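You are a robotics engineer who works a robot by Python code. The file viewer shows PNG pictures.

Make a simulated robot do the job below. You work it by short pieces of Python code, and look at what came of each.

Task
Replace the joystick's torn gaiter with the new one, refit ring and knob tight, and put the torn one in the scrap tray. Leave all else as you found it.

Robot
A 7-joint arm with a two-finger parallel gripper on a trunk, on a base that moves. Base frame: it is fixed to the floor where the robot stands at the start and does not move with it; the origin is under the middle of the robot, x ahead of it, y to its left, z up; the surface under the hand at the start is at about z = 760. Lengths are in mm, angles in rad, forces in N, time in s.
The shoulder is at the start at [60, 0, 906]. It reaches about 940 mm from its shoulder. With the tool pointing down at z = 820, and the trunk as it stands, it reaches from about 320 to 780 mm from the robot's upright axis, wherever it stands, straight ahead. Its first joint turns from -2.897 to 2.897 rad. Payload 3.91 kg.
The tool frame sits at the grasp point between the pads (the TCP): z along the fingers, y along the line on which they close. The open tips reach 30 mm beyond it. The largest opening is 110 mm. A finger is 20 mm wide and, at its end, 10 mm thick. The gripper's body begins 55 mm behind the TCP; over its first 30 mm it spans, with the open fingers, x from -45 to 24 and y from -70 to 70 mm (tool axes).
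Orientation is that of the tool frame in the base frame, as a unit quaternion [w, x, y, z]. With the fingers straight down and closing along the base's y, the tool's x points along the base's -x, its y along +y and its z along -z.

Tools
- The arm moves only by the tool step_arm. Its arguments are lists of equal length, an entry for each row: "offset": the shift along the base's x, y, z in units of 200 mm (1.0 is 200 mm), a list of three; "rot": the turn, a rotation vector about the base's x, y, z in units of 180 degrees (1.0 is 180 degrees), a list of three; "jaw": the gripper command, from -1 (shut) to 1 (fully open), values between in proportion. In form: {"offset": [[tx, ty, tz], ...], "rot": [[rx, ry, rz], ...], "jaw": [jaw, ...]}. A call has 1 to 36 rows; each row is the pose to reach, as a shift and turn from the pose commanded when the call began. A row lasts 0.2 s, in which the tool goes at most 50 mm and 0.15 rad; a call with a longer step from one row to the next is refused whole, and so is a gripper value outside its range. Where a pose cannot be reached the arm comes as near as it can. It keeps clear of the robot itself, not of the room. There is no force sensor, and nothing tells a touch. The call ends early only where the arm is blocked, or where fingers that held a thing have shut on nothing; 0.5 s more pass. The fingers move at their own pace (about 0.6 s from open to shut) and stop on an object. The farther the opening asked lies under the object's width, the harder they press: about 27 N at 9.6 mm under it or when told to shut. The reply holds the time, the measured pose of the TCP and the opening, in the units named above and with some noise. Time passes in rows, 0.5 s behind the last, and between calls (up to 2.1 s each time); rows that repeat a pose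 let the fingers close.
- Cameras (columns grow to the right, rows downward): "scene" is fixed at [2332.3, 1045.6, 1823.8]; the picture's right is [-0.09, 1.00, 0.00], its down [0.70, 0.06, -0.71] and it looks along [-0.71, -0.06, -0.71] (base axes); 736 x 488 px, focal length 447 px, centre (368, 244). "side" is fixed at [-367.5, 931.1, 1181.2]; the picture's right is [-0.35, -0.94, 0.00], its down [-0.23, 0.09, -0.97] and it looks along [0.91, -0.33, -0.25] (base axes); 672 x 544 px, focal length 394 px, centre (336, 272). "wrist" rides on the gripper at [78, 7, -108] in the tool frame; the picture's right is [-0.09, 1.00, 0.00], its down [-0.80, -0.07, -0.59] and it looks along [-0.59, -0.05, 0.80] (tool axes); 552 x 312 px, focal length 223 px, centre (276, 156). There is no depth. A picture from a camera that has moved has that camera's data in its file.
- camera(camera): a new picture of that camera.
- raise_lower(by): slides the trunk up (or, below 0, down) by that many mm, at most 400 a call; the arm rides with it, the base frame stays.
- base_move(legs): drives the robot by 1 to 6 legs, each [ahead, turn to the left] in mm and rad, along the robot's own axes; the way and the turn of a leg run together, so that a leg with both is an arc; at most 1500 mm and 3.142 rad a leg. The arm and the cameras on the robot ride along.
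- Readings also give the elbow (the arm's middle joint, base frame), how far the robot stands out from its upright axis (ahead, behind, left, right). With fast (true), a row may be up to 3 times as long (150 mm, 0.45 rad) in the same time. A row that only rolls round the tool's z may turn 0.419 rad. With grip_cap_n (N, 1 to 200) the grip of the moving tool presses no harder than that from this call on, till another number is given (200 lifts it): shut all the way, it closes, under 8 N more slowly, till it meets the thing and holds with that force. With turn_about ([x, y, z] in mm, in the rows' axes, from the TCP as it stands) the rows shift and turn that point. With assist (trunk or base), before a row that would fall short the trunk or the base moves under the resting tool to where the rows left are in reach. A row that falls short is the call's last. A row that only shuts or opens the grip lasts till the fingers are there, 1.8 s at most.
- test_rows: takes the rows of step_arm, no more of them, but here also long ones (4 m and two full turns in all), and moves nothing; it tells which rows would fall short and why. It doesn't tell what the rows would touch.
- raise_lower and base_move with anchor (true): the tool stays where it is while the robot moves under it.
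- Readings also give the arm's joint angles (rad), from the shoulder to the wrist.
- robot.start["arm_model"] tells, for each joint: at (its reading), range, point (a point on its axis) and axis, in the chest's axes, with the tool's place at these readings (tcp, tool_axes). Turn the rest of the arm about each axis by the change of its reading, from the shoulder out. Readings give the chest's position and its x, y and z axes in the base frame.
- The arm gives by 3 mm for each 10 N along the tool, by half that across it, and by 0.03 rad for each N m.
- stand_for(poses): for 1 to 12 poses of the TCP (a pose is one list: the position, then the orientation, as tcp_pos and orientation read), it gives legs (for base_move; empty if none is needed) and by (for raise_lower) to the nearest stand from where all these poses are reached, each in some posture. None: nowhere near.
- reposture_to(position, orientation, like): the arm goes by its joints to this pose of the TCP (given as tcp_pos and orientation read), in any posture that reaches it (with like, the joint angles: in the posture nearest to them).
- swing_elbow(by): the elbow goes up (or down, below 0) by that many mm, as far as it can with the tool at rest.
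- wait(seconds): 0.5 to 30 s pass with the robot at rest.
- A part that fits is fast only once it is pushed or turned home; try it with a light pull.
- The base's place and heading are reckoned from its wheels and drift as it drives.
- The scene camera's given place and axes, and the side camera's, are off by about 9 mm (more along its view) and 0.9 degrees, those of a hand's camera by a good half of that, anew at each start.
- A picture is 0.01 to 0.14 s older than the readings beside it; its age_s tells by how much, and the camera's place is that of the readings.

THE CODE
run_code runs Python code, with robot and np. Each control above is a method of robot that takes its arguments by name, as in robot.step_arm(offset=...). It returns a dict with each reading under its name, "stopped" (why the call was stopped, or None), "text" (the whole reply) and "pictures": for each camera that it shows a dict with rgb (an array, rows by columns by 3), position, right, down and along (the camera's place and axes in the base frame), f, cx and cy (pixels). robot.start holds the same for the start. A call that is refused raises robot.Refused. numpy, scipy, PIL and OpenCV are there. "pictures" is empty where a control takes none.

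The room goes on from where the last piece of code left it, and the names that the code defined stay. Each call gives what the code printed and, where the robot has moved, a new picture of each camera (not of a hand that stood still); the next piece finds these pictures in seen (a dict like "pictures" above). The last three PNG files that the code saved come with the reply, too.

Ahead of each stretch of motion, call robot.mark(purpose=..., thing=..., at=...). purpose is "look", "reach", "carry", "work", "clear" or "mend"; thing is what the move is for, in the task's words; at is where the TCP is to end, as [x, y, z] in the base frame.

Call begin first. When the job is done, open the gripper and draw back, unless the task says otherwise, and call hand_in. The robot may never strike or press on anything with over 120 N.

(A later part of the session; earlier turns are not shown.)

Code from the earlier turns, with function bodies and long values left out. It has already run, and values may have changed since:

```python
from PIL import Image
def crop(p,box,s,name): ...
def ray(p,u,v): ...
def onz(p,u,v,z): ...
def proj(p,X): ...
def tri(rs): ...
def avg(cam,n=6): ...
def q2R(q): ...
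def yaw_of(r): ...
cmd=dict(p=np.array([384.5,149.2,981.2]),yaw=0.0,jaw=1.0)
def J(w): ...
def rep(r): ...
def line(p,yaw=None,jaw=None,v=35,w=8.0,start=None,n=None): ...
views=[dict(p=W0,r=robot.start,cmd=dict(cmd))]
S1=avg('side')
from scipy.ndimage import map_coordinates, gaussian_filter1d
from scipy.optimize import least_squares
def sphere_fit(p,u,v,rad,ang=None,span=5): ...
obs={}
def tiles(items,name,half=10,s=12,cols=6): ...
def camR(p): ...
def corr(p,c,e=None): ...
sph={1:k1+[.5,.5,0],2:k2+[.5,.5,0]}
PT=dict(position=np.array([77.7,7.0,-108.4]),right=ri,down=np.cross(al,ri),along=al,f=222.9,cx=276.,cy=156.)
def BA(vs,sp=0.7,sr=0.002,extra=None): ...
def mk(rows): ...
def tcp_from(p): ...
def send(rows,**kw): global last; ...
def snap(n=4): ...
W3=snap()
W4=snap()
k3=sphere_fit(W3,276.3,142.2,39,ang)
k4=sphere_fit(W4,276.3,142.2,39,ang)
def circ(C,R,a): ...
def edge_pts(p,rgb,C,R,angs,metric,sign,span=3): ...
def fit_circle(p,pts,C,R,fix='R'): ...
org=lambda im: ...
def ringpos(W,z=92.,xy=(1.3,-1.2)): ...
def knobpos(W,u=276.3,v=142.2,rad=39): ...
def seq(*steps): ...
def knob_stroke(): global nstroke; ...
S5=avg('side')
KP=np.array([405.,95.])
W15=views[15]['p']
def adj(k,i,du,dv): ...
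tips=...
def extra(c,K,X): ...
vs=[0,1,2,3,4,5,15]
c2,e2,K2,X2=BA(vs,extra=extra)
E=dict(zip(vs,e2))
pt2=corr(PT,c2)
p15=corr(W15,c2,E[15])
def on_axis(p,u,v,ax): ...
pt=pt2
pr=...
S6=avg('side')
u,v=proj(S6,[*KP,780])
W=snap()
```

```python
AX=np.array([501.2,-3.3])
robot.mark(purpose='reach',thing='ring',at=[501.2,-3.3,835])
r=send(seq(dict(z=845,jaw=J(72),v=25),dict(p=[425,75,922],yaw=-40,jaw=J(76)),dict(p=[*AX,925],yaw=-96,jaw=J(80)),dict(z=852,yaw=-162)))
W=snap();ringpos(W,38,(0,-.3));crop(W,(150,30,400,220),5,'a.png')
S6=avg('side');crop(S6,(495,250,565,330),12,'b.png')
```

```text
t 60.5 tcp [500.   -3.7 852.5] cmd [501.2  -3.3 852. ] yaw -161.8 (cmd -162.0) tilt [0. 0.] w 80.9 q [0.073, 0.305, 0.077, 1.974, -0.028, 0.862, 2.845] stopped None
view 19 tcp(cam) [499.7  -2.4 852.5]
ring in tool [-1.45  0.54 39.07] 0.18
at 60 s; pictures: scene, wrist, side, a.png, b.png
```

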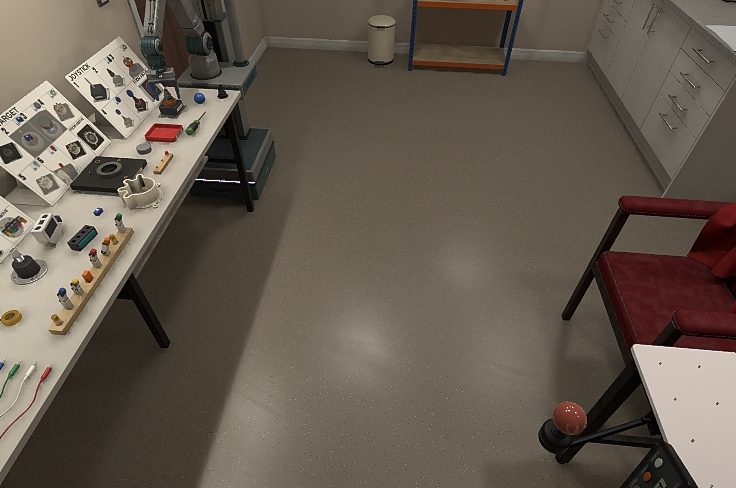

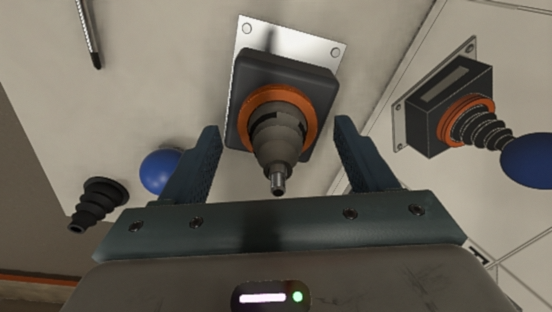

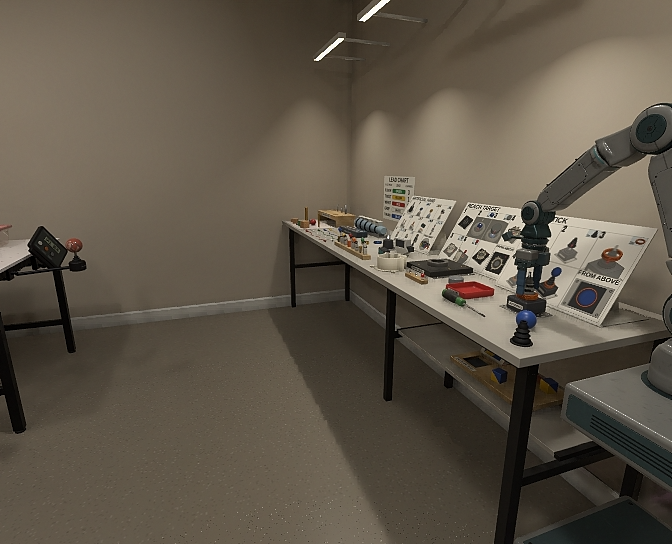

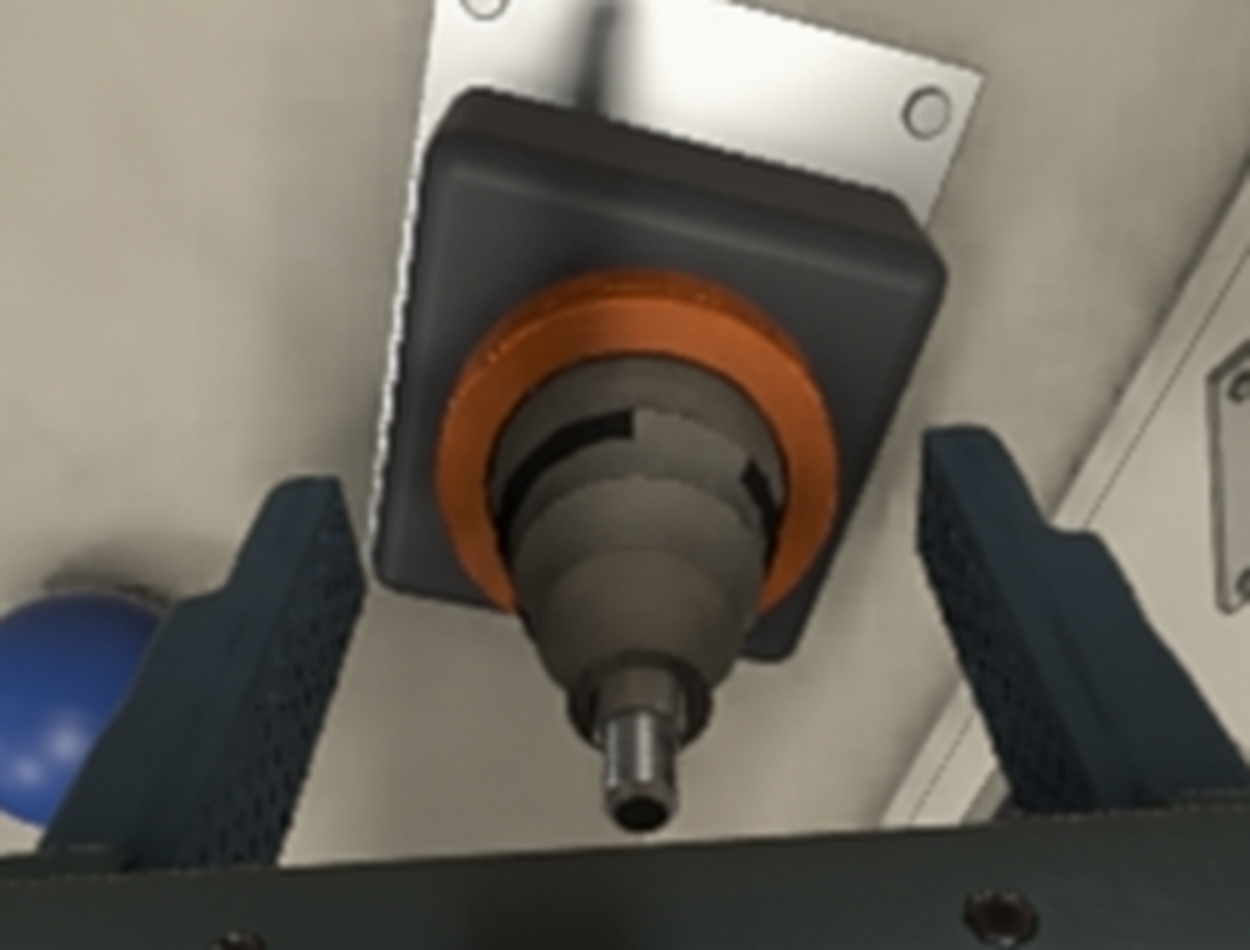

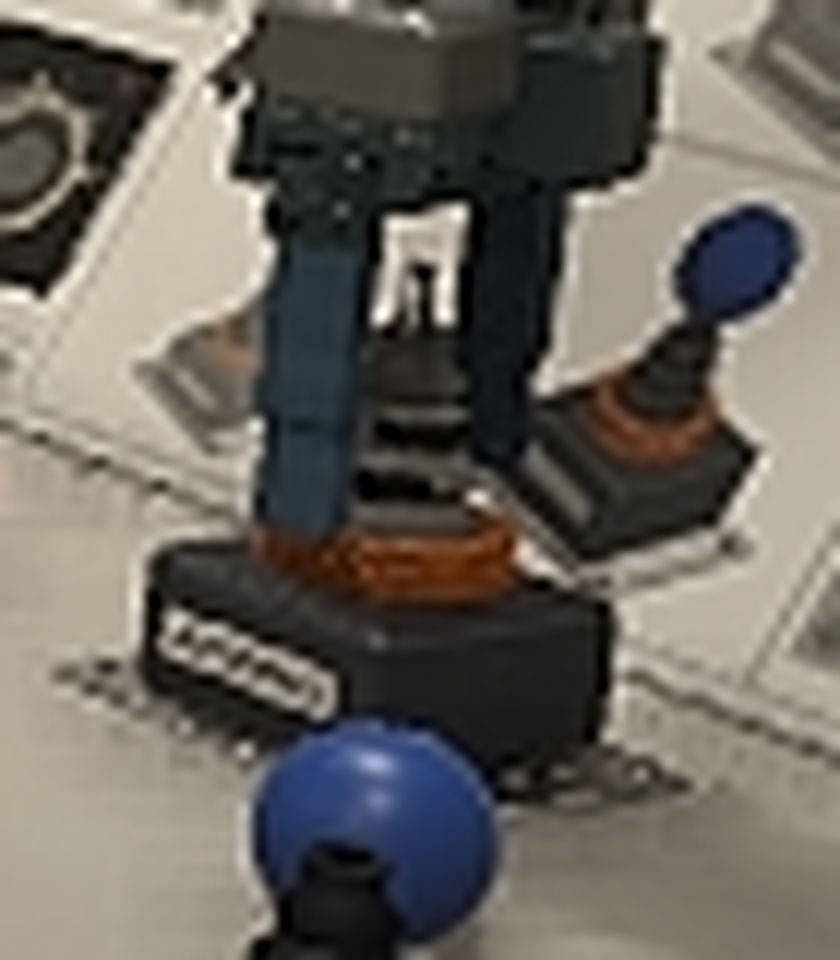

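```python
W19=views[19]['p']
def ringfeat(p,X,rad,span=2.5):
    # centre of a dark circular outline (screw head) near the projection of X
    g=p['rgb'].astype(float).mean(2);a=np.arange(0,360,15);Q=proj(p,circ(X,rad,a));q0=proj(p,X);best=None
    for du in np.arange(-span,span+.01,.1):
        for dv in np.arange(-span,span+.01,.1):
            s=map_coordinates(g,[Q[:,1]+dv-.5,Q[:,0]+du-.5],order=1,mode='nearest').mean()
            if best is None or s<best[0]:best=(s,du,dv)
    return tuple(q0+best[1:])
p=corr(W19,c2)
for k in ('s3','s4'): obs[k][19]=ringfeat(p,X2[k],4.0,4)
obs['gtop'][19]=tuple(proj(p,X2['gtop']));obs['p5a'][19]=tuple(proj(p,X2['p5a']));obs['sd'][19]=tuple(proj(p,X2['sd']))
obs['stud']={15:(100+197/9,826/9),19:(150+642/5,30+810/5)}
tiles([(k,W19,*o_[19]) for k,o_ in obs.items() if 19 in o_],'a.png')
```

```text
at 60 s; pictures: a.png
```

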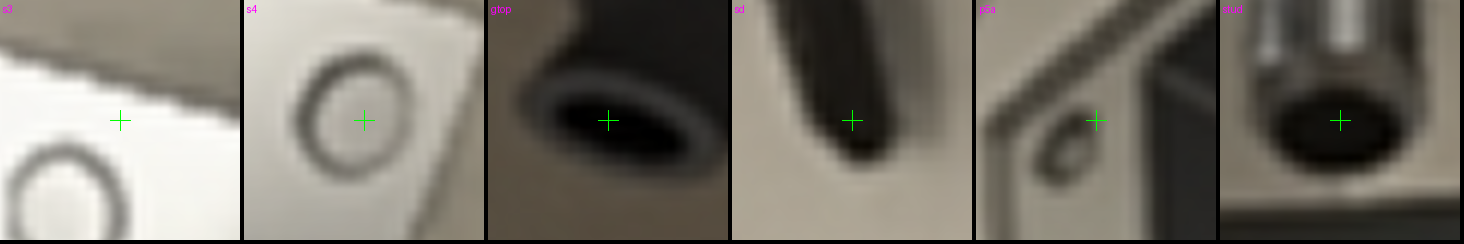

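```python
adj('s3',19,-54,92);adj('s4',19,-8,-4);adj('gtop',19,16,9);adj('sd',19,12,32);adj('p5a',19,-28,27);adj('stud',19,-2,11)
vs=[0,1,2,3,4,5,15,19]
def extra2(c,K,X):
    pc=(X['s1']+X['s2']+X['s3']+X['s4'])/4
    return np.r_[extra(c,K,X),(X['stud'][:2]-K[:2])/0.2,(pc[:2]-K[:2])/0.2,[(X[k][2]-pc[2])/0.2 for k in ('s1','s2','s3','s4')]]
c3,e3,K3,X3=BA(vs,extra=extra2)
E=dict(zip(vs,e3));pt=corr(PT,c3)
# ring: common radii and height over views, centred on the axis
dat=[]
for i in (2,3,4,5,19):
    p=corr(views[i]['p'],c3,E[i]);a0=views[i]['cmd']['yaw']+180;C=[*K3[:2],815]
    dat.append((p,edge_pts(p,p['rgb'],C,22.2,a0+np.arange(-80,81,4),org,1),edge_pts(p,p['rgb'],C,29.8,a0+np.r_[-105:-72:3,72:105:3],org,-1)))
def f(x): return np.concatenate([np.hypot(*(np.array([onz(p,*q,x[2]) for q in P_])[:,:2]-x[:2]).T)-R for p,a,b in dat for P_,R in ((a,x[3]),(b,x[4]))])
s=least_squares(f,[501,-3,815,22,30],loss='soft_l1',f_scale=.2);print(s.x.round(2),s.fun.std())
RI,RO=s.x[3:]
p=corr(W19,c3,E[19]);print('tcp19',tcp_from(W19)[0]+E[19][:3])
for z in (800,802,804,806): print(z,np.hypot(*(onz(p,150+637/5,30+269/5,z)[:2]-s.x[:2])))
```

```text
rms 0.61 c [-0.3656 -3.575  -1.1643 -0.0012 -0.0009  0.0055 -0.0006] sd [0.5455 0.8069 1.098  0.002  0.0034 0.0044 0.0026]
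[[ 0.0689 -0.6392  0.3905 -0.0013 -0.0011  0.    ]
 [-0.3639 -0.1749  0.5316 -0.0004  0.0008  0.0006]
 [ 1.2407  0.3279 -0.7788 -0.0002 -0.0005  0.    ]
 [-0.1438 -0.0488  0.5874 -0.0003 -0.0005  0.0003]
 [-0.3471  0.6552 -0.2015  0.0016  0.0008 -0.0005]
 [-0.8836 -0.1149 -0.7798 -0.0001  0.0006  0.    ]
 [-0.0202  0.2055 -0.5462 -0.0002  0.0002 -0.0005]
 [ 2.1382 -0.1738  0.5906  0.     -0.0004  0.0001]]
K [501.12  -3.4  891.28  25.36] [0.48 0.39 1.33 0.2 ]
c1 [440.8 -47.6 757.5]; c2 [441.9  42.6 758.7]; c3 [561.6  40.  759.1]; s1 [448.5 -39.5 761. ]; s2 [449.8  34.2 761. ]; s3 [553.6  32.9 761. ]; s4 [552.5 -41.2 761. ]; gtop [331.2 181.6 813.3]; sd [495.6 152.6 761.7]; bs1 [ 351.4 -103.9  784.5]; bs2 [ 457.3 -107.9  784.8]; bs3 [ 351.  -140.6  849.6]; bk [ 537.7 -154.6  856.2]; bcor [329.2 -91.2 761.4]; p2a [ 524.1 -168.5  887.1]; p2b [ 578.7 -181.2  905.2]; p5a [ 525.2 -106.9  778. ]; tc [265.8 249.9 757.1]; stud [501.1  -3.4 880.4]; 
[501.01  -3.39 814.94  22.35  29.97] 0.18130232617998182
tcp19 [501.79718835  -2.53637336 853.06728427]
800 28.871353025255686
802 29.540415888258764
804 30.20948383506307
806 30.87855653520524
at 60 s; pictures: none, as the robot has not moved
```

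```python
AX=np.array([500.7,-3.6])
r=send(seq(dict(p=[*AX,835],jaw=J(72),v=7),dict(jaw=-1)))
W20=snap();crop(W20,(150,20,400,210),4,'a.png')
if not r['stopped'] and 56<r['grip_width']<62:
    robot.mark(purpose='work',thing='ring',at=[500.7,-3.6,837])
    r=send(seq(dict(z=836.5,yaw=18,w=15)))
    W21=snap();crop(W21,(150,20,400,210),4,'b.png')
    S6=avg('side');crop(S6,(480,210,670,330),6,'c.png')
```

```text
t 62.3 tcp [499.3  -3.4 837.5] cmd [500.7  -3.6 835. ] yaw -162.2 (cmd -162.0) tilt [0.11 0.02] w 57.7 q [0.066, 0.328, 0.07, 1.993, -0.035, 0.82, 2.855] stopped None
view 20 tcp(cam) [500.9  -3.1 838.2]
t 65.3 tcp [499.4  -3.8 837.2] cmd [500.7  -3.6 836.5] yaw 18.1 (cmd 18.0) tilt [0. 0.] w 58.9 q [0.613, 0.414, 0.735, 1.993, -0.36, 0.869, 0.002] stopped None
view 21 tcp(cam) [500.2  -2.2 838.2]
at 65 s; pictures: scene, wrist, side, a.png, b.png, c.png
```

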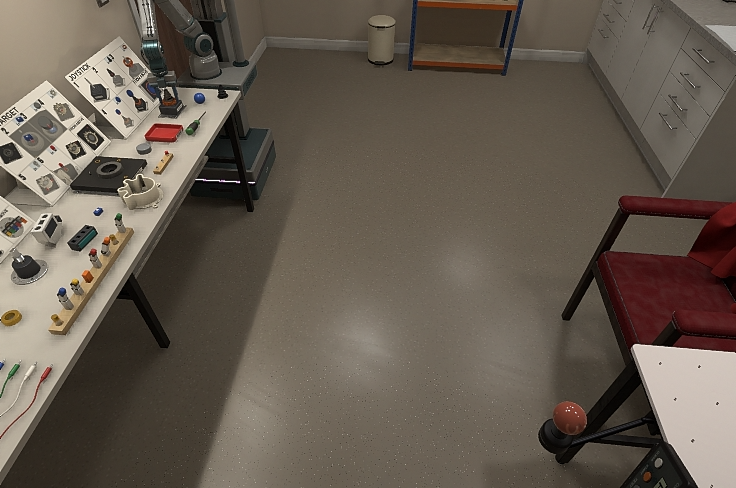

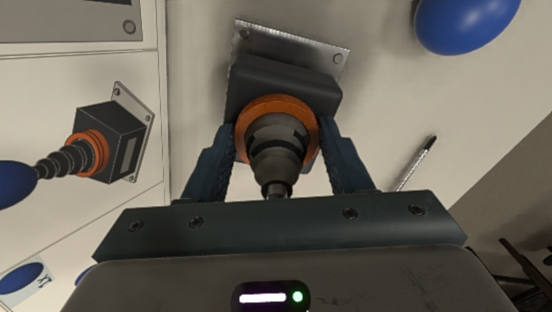

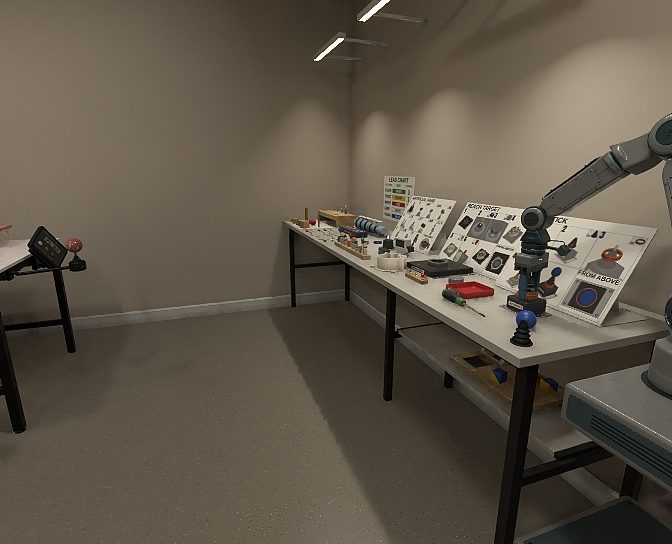

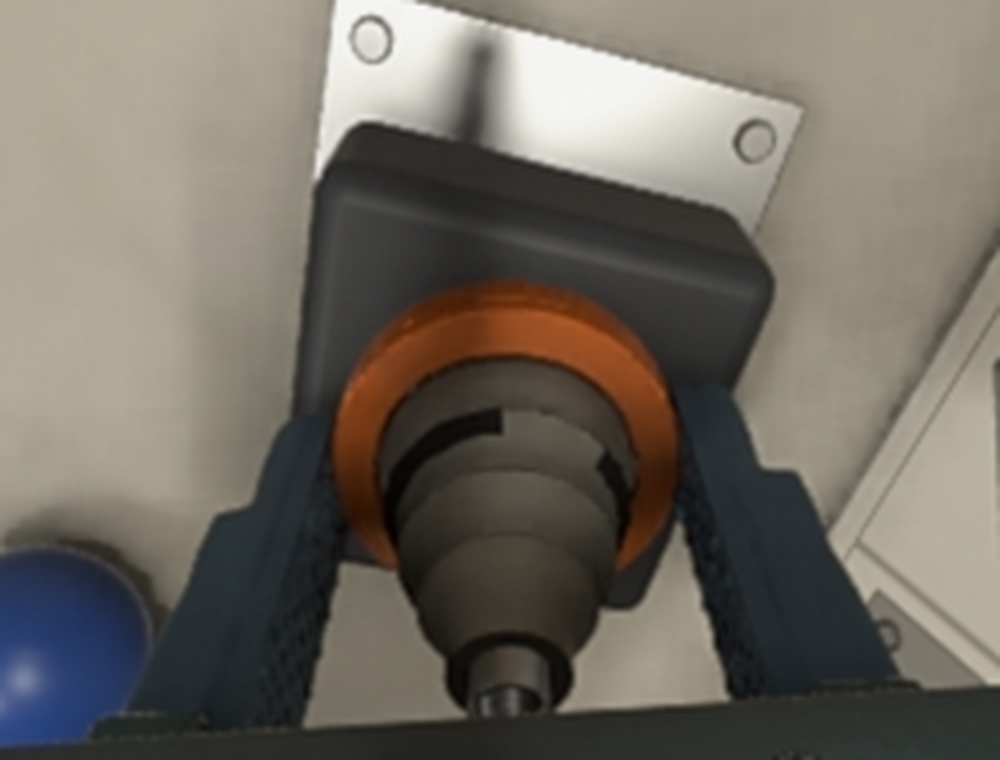

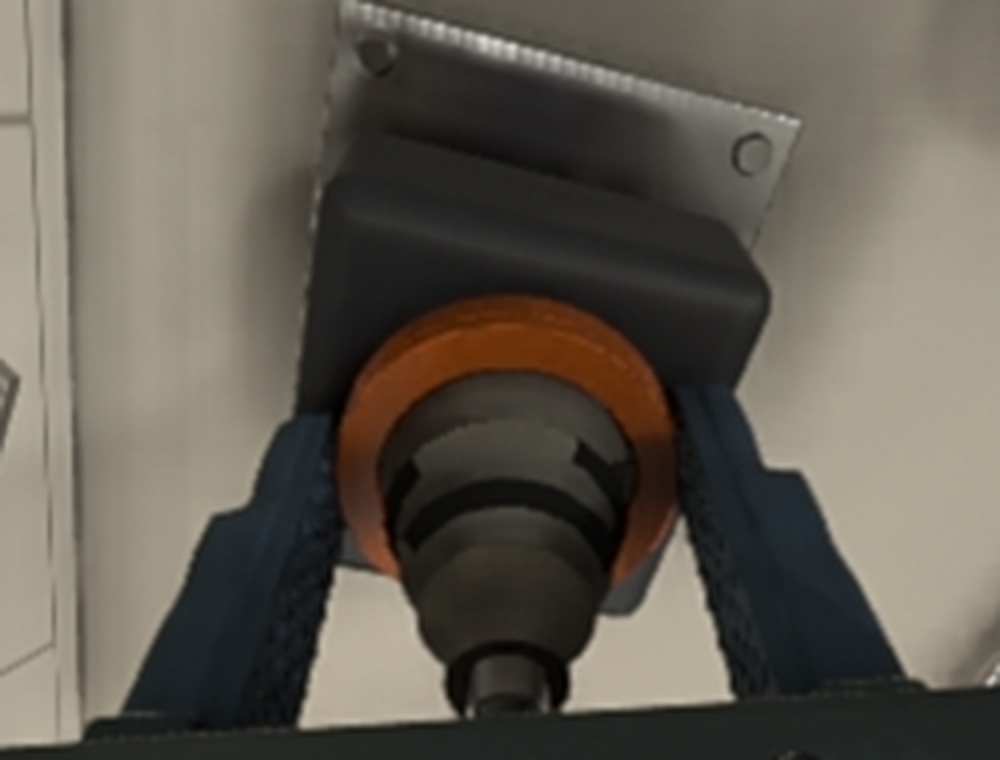

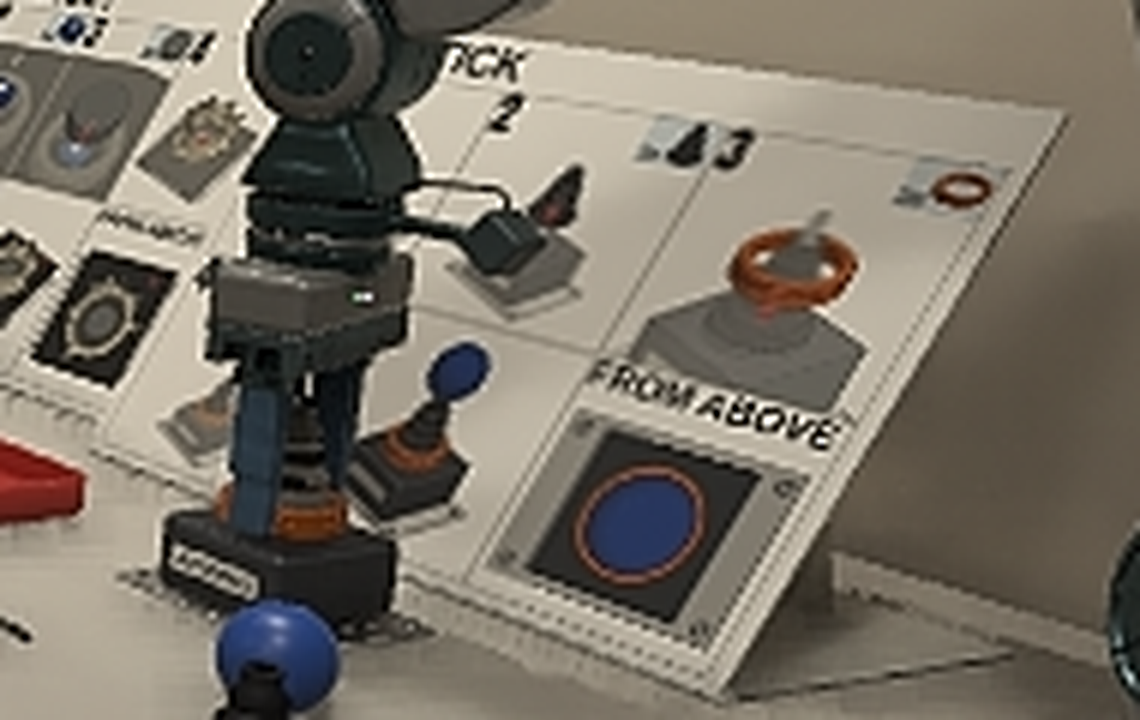

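```python
def ringpos(W,z=23.,xy=(0,0),a_in=85):
    C=np.array([*xy,z])
    for it_ in range(3):
        pi_=edge_pts(pt,W['rgb'],C,22.35,np.arange(-a_in,a_in+1,4),org,1)
        po=edge_pts(pt,W['rgb'],C,30,np.r_[-120:-80:3,80:120:3],org,-1)
        def f(x):
            return np.concatenate([np.hypot(*(np.array([onz(pt,*q,x[2]) for q in P_])[:,:2]-x[:2]).T)-R for P_,R in ((pi_,22.35),(po,30.0))])
        s=least_squares(f,C,loss='soft_l1',f_scale=0.2);C=s.x
    print('ring in tool',C.round(2),s.fun.std().round(2));return C
ringpos(W20);ringpos(W21,22,(-2,0))
def side_by_side(Ws,box,s,name,gamma=0.7):
    ims=[Image.fromarray((255*(W['rgb']/255.)**gamma).astype(np.uint8)).crop(box) for W in Ws]
    ims=[im.resize((im.width*s,im.height*s),Image.BICUBIC) for im in ims]
    Image.fromarray(np.concatenate([np.array(i) for i in ims],1)).save(name)
side_by_side([W20,W21],(228,80,328,200),8,'a.png')
for W in (W20,W21):
    pr=W['rgb'][85:190,273:279].astype(float).mean(1)
    for nm,m in (('org',pr[:,0]-pr[:,2]),('gray',pr.mean(1))):
        g=np.abs(gaussian_filter1d(np.interp(np.arange(0,104,.05),np.arange(105),m),14,order=1))
        print(nm,[(round(85+i*.05,2),round(g[i]*20,1)) for i in range(1,len(g)-1) if g[i]>g[i-1] and g[i]>=g[i+1] and g[i]*20>2])
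```

```text
ring in tool [-0.33 -0.11 23.97] 0.2
ring in tool [-2.5   0.01 23.19] 0.25
org [(89.75, np.float64(19.5)), (96.6, np.float64(6.7)), (108.2, np.float64(24.8)), (177.3, np.float64(2.7)), (181.65, np.float64(2.8))]
gray [(93.05, np.float64(5.8)), (96.85, np.float64(11.0)), (107.8, np.float64(20.1)), (110.4, np.float64(10.3)), (113.65, np.float64(3.6)), (120.65, np.float64(4.9)), (122.8, np.float64(2.4)), (128.15, np.float64(11.0)), (131.0, np.float64(3.2)), (135.2, np.float64(4.1)), (137.55, np.float64(10.5)), (147.55, np.float64(2.6)), (151.8, np.float64(3.7)), (153.95, np.float64(3.7)), (177.55, np.float64(17.0)), (181.15, np.float64(18.5))]
org [(93.45, np.float64(18.1)), (100.1, np.float64(8.6)), (111.8, np.float64(23.7)), (146.2, np.float64(2.2))]
gray [(87.35, np.float64(3.0)), (93.3, np.float64(8.3)), (97.05, np.float64(2.9)), (100.3, np.float64(9.8)), (102.45, np.float64(3.8)), (111.5, np.float64(8.4)), (113.95, np.float64(4.5)), (116.65, np.float64(3.9)), (124.5, np.float64(5.3)), (134.25, np.float64(2.5)), (139.05, np.float64(15.0)), (146.25, np.float64(20.7)), (149.15, np.float64(3.6)), (154.05, np.float64(3.0)), (179.75, np.float64(14.2)), (183.3, np.float64(15.5))]
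at 65 s; pictures: a.png
```

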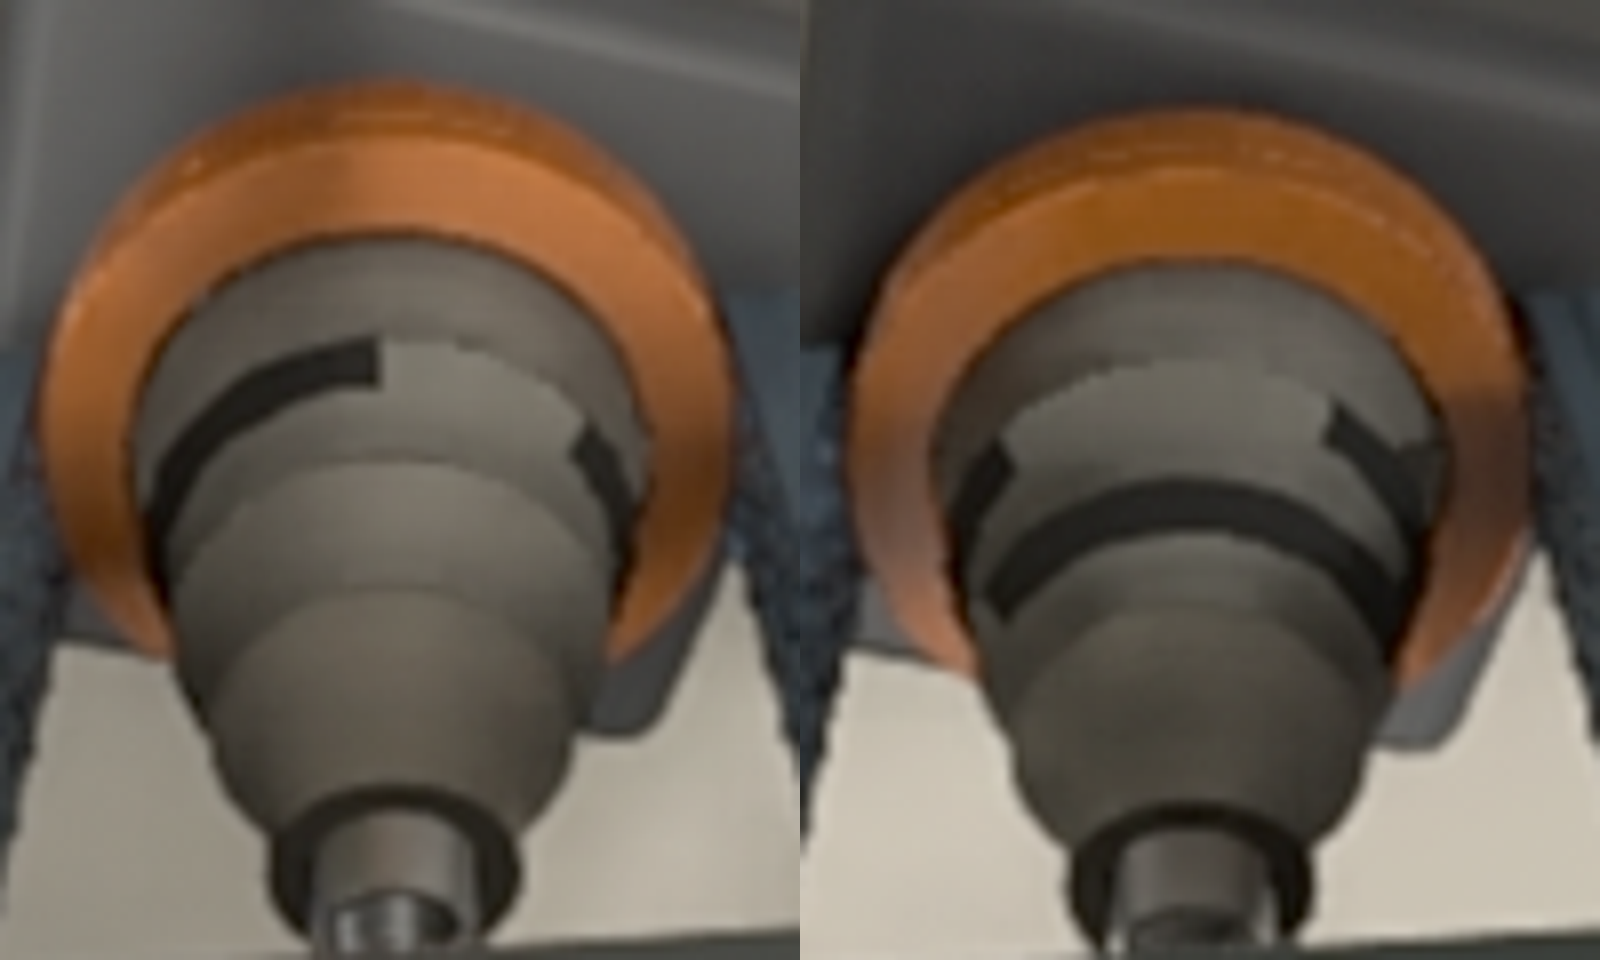

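```python
def t2b(v,yaw):
    a=np.radians(yaw);return np.array([-v[0]*np.cos(a)-v[1]*np.sin(a),-v[0]*np.sin(a)+v[1]*np.cos(a)])
def about(rows,off,ax=None):
    ax=AX if ax is None else ax
    return [(np.array([*(ax-t2b(off,y)),p[2]]),y,j) for p,y,j in rows]
rows=about(seq(dict(z=842,yaw=165,w=15)),(-2.0,0))
print(robot.test_rows(**mk(rows))['text'])
r=send(rows)
W22=snap();ringpos(W22,23,(-2,0))
side_by_side([W20,W22],(198,20,358,200),5,'a.png')
S7=avg('side');side_by_side([S1,S7],(500,270,556,322),14,'b.png',1)
```

```text
every row is in reach
Traceback (most recent call last):
  File "code27", line 9, in <module>
    r=send(rows)
  File "code10", line 9, in send
    r=robot.step_arm(**mk(rows),**kw)
Refused: row 1 steps farther than a row can; nothing moved
at 65 s; pictures: scene, wrist, side
```

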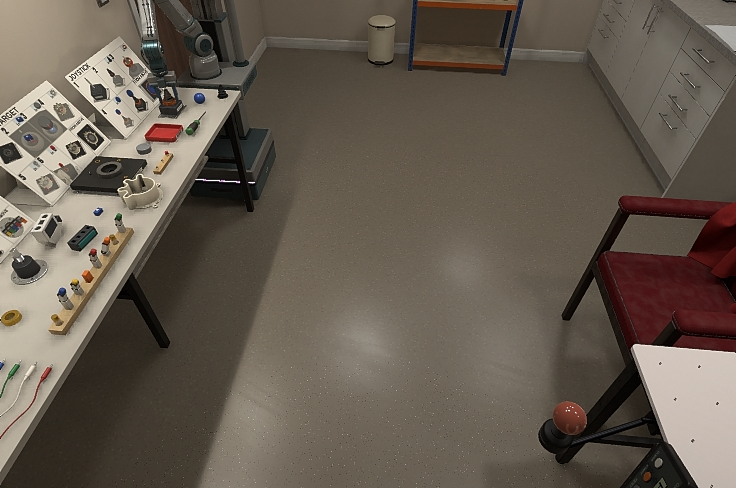

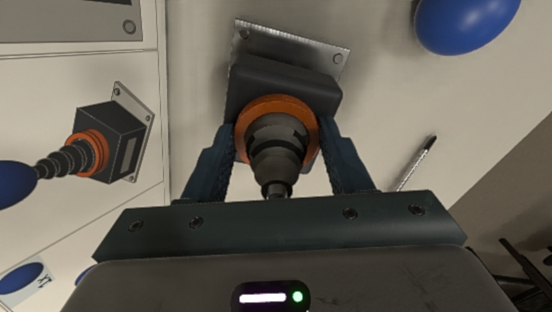

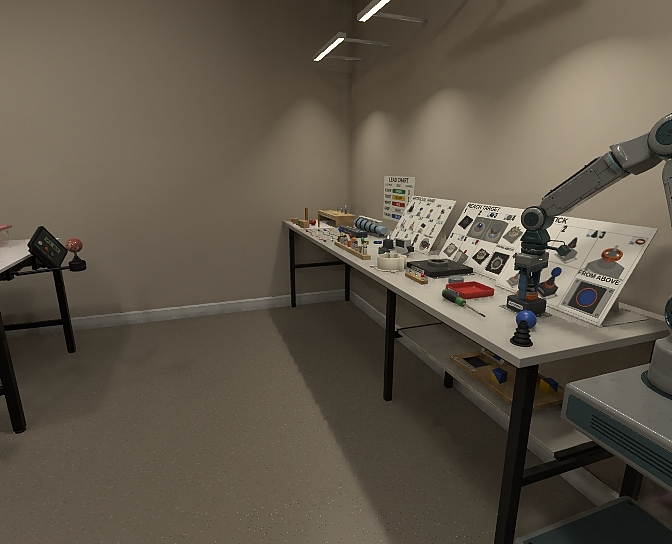

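```python
rows=about(seq(dict(yaw=26),dict(z=842,yaw=165,w=13)),(-2.0,0))
r=send(rows)
W22=snap();ringpos(W22,23,(-2,0))
side_by_side([W20,W22],(198,20,358,200),5,'a.png')
S7=avg('side');side_by_side([S1,S7],(500,270,556,322),14,'b.png',1)
```

```text
t 68.2 tcp [501.1  -4.9 841.8] cmd [502.6  -4.1 842. ] yaw 165.1 (cmd 165.0) tilt [0. 0.] w 58.9 q [0.972, 0.74, 1.325, 1.984, -0.822, 1.107, -2.161] stopped None
view 22 tcp(cam) [501.3  -2.7 843.2]
ring in tool [-2.78 -0.14 23.66] 0.1
at 68 s; pictures: scene, wrist, side, a.png, b.png
```

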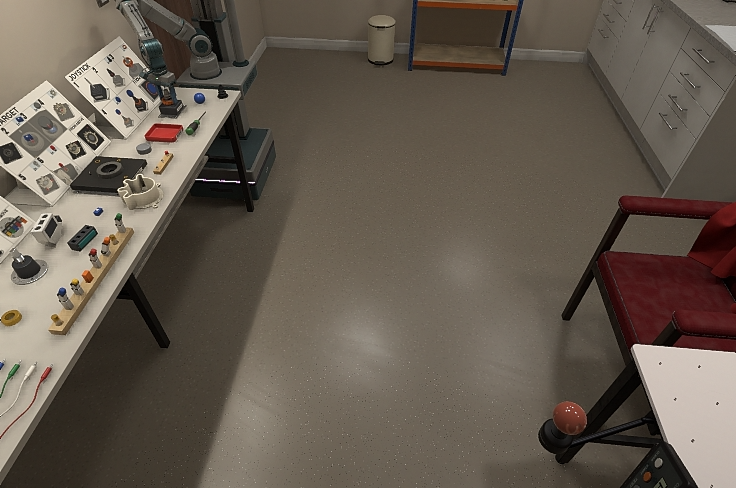

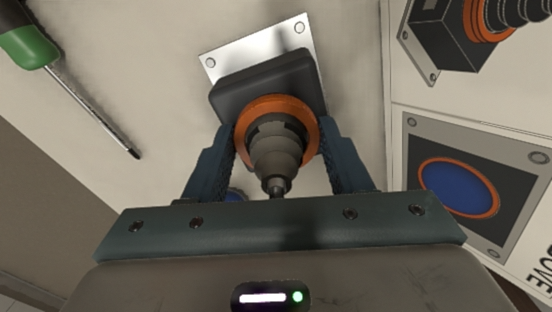

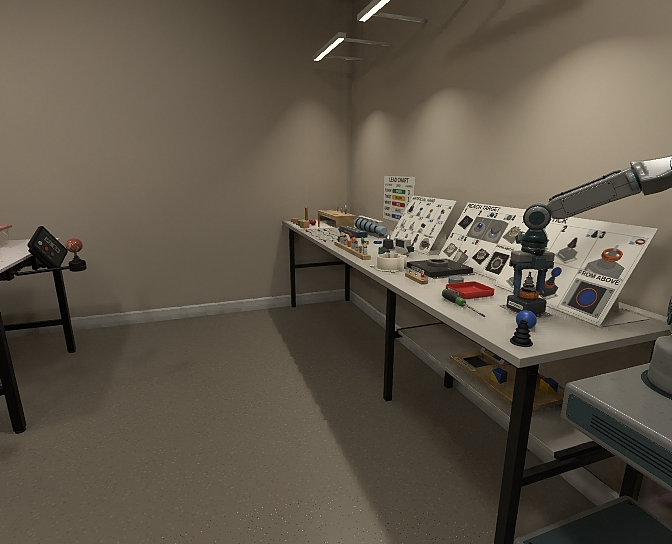

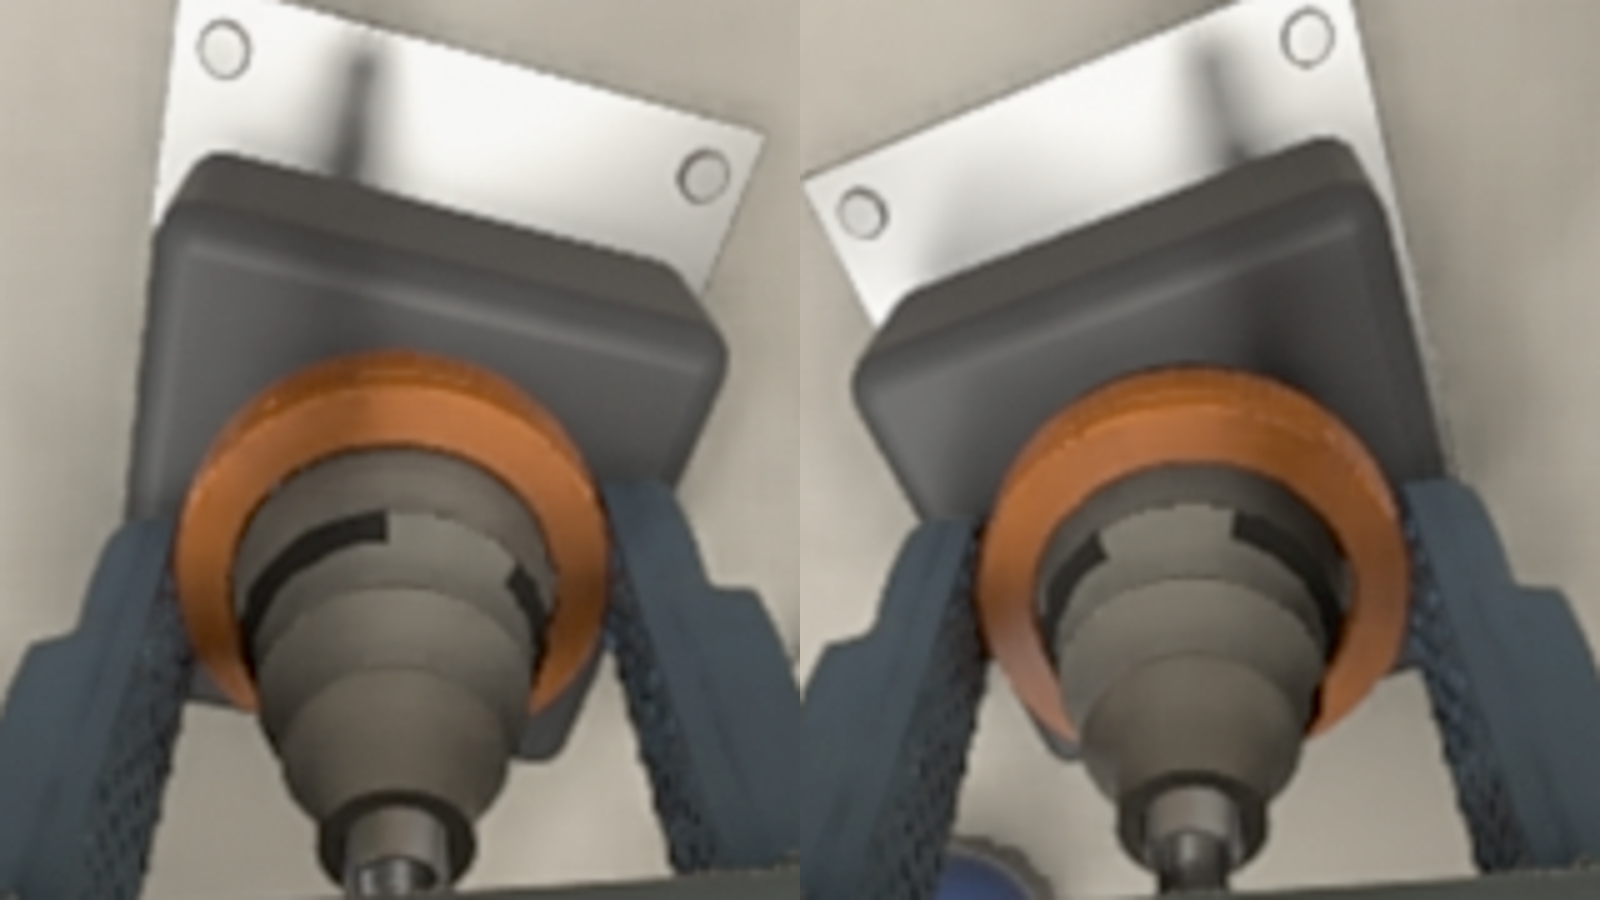

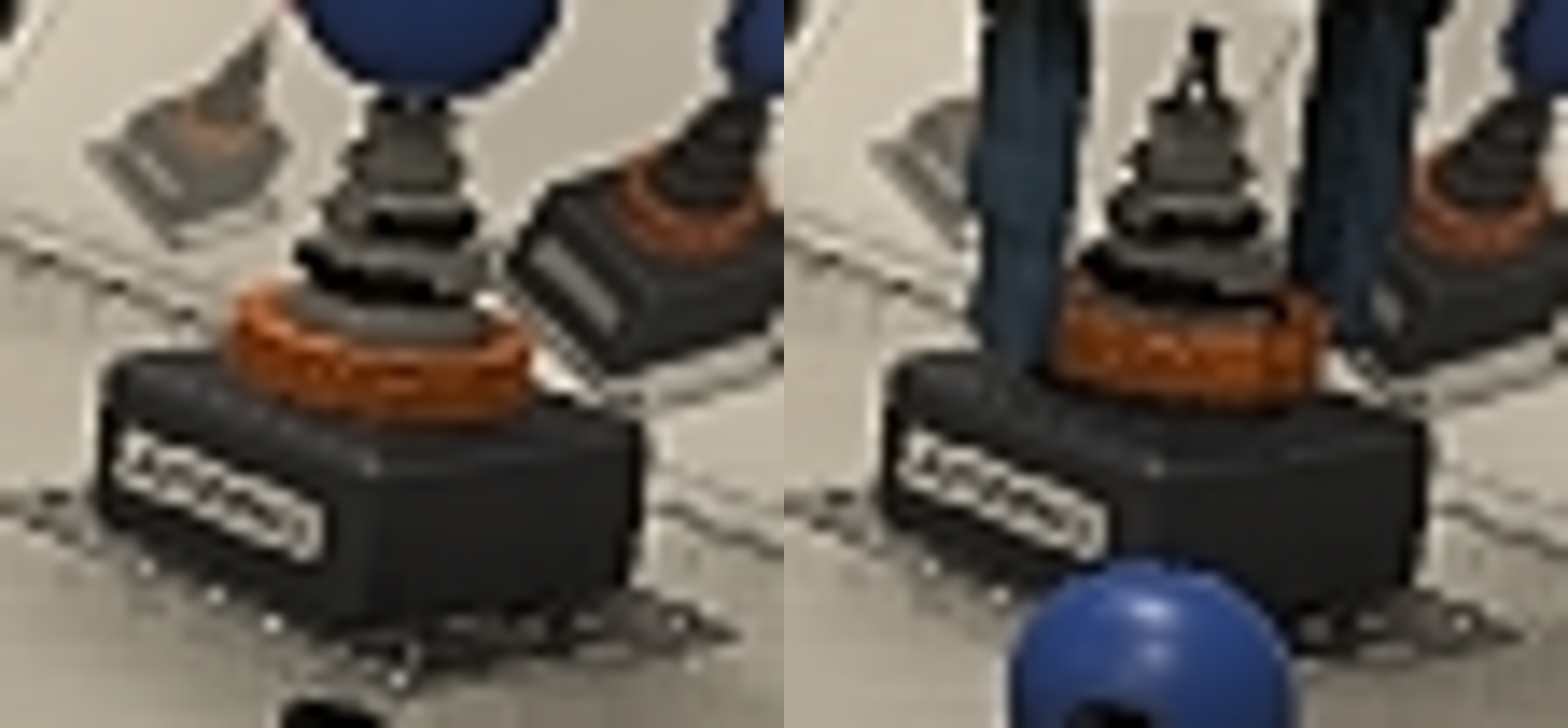

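```python
RP=np.array([380.,0.])
robot.mark(purpose='carry',thing='ring',at=[380,0,792])
r=send(seq(dict(z=849,v=4)))
print(r['elbow'])
W=snap();a=ringpos(W,23.5,(-2.7,0))
if r['tcp_pos'][2]>846.5 and a[2]<25:
    r=send(seq(dict(z=880,v=20),dict(z=926,yaw=149,v=25),dict(p=[*RP,900],yaw=60),dict(z=815,yaw=0),dict(z=802,v=8),dict(z=792,v=4)))
    print(r['elbow'])
    W=snap();ringpos(W,23.5,(-2.7,0),180);crop(W,(150,40,400,220),4,'a.png')
```

```text
t 68.8 tcp [501.7  -3.5 849.5] cmd [502.6  -4.1 849. ] yaw 164.9 (cmd 165.0) tilt [-0.1   0.13] w 58.9 q [0.976, 0.733, 1.333, 1.972, -0.808, 1.121, -2.168] stopped None
[237.4, -193.3, 1183.5]
view 23 tcp(cam) [502.4  -3.5 850.4]
ring in tool [-3.1  -0.15 24.2 ] 0.11
t 75.1 tcp [378.8   0.1 792.3] cmd [380.   0. 792.] yaw -0.0 (cmd 0.0) tilt [-0.11 -0.11] w 58.9 q [2.117, -0.36, 1.993, 2.412, 0.562, 0.653, -0.562] stopped None
[164.1, 110.4, 1256.0]
view 24 tcp(cam) [379.3   0.5 793.9]
ring in tool [-2.8  -0.07 23.56] 0.31
at 75 s; pictures: scene, wrist, side, a.png
```

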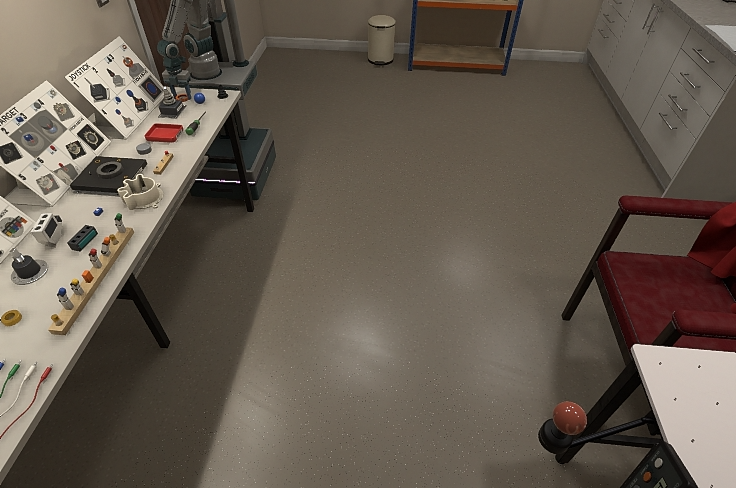

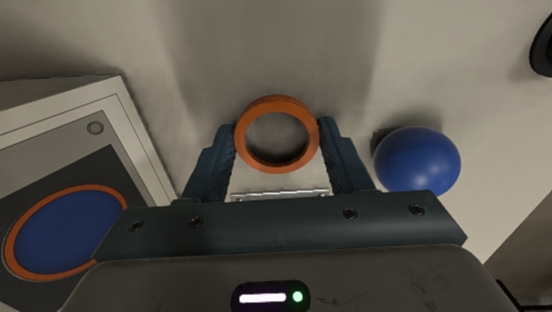

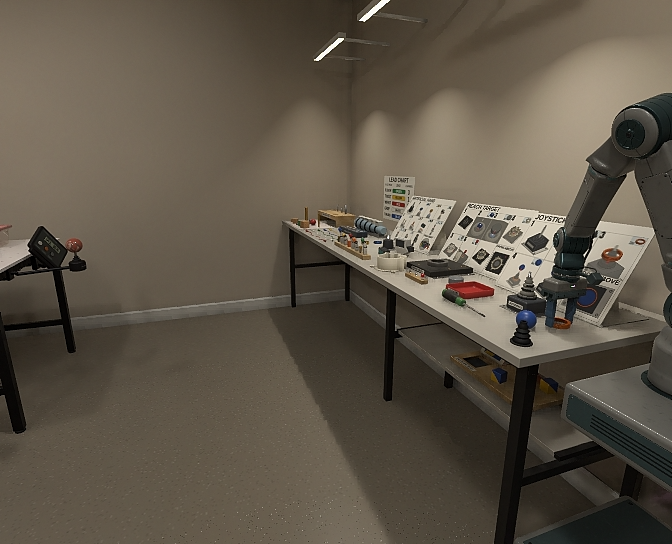

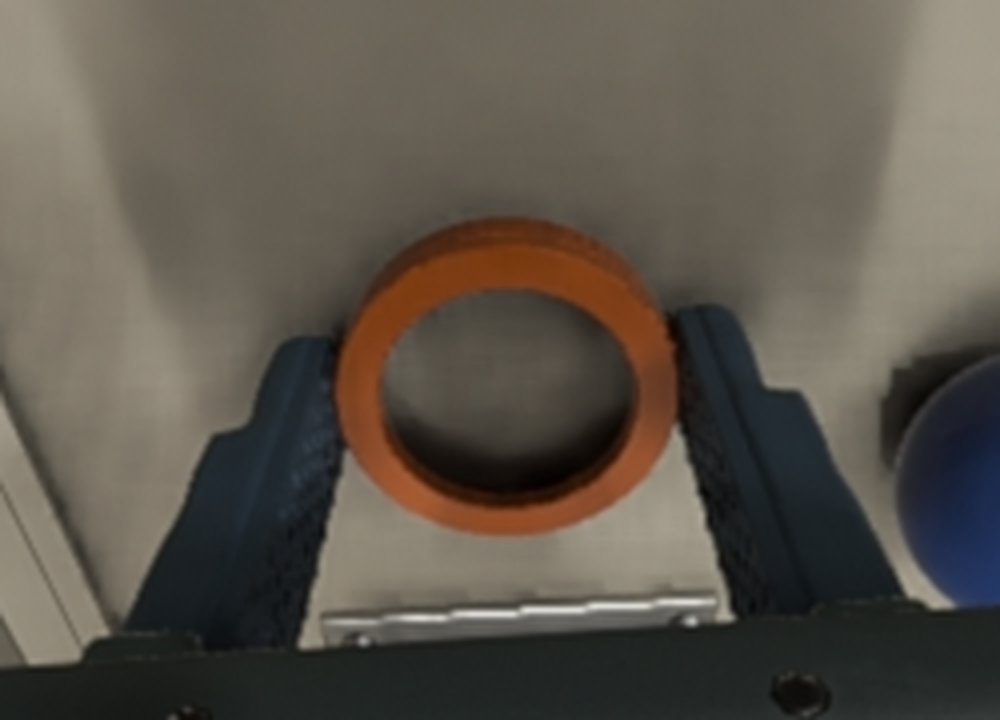

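```python
side_by_side([W19],(55,165,145,245),12,'a.png',0.45)
side_by_side([views[16]['p']],(360,0,552,70),8,'b.png',0.45)
S8=avg('side');side_by_side([S8],(500,265,580,352),12,'c.png',0.7)
p=corr(W19,c3,E[19])
# silhouette of the new gaiter -> radius per height
G=X3['gtop']
for i in (2,15,19):
    p=corr(views[i]['p'],c3,E[i]);g=p['rgb'].astype(float).mean(2)
    out=[]
    for z in np.arange(759,815,2.):
        best=0
        for R in np.arange(5,32,.25):
            Q=proj(p,circ([G[0],G[1],z],R,np.arange(0,360,5)))
            if map_coordinates(g,[Q[:,1]-.5,Q[:,0]-.5],order=1).max()<95: best=R
            else: break
        out.append((int(z),float(best)))
    print(i,out)
```

```text
2 [(759, 26.0), (761, 25.0), (763, 23.75), (765, 22.75), (767, 21.75), (769, 21.0), (771, 20.25), (773, 19.5), (775, 19.25), (777, 18.75), (779, 18.25), (781, 17.75), (783, 16.75), (785, 16.25), (787, 16.0), (789, 15.75), (791, 15.0), (793, 14.25), (795, 13.25), (797, 12.75), (799, 12.25), (801, 12.25), (803, 10.75), (805, 9.5), (807, 8.5), (809, 8.0), (811, 7.75), (813, 7.5)]
15 [(759, 25.75), (761, 25.0), (763, 24.25), (765, 23.5), (767, 22.75), (769, 22.0), (771, 21.25), (773, 20.5), (775, 19.75), (777, 19.0), (779, 18.25), (781, 17.75), (783, 17.25), (785, 16.75), (787, 16.5), (789, 16.0), (791, 15.25), (793, 14.5), (795, 13.75), (797, 13.25), (799, 12.75), (801, 12.0), (803, 11.25), (805, 10.5), (807, 9.75), (809, 9.0), (811, 8.5), (813, 8.0)]
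19 [(759, 26.0), (761, 24.5), (763, 23.0), (765, 21.75), (767, 20.5), (769, 19.25), (771, 18.5), (773, 18.25), (775, 18.25), (777, 18.75), (779, 17.25), (781, 15.75), (783, 14.75), (785, 14.5), (787, 15.0), (789, 15.5), (791, 14.25), (793, 12.5), (795, 11.5), (797, 11.25), (799, 11.75), (801, 12.25), (803, 12.0), (805, 12.5), (807, 13.5), (809, 15.5), (811, 18.25), (813, 21.0)]
at 75 s; pictures: a.png, b.png, c.png
```

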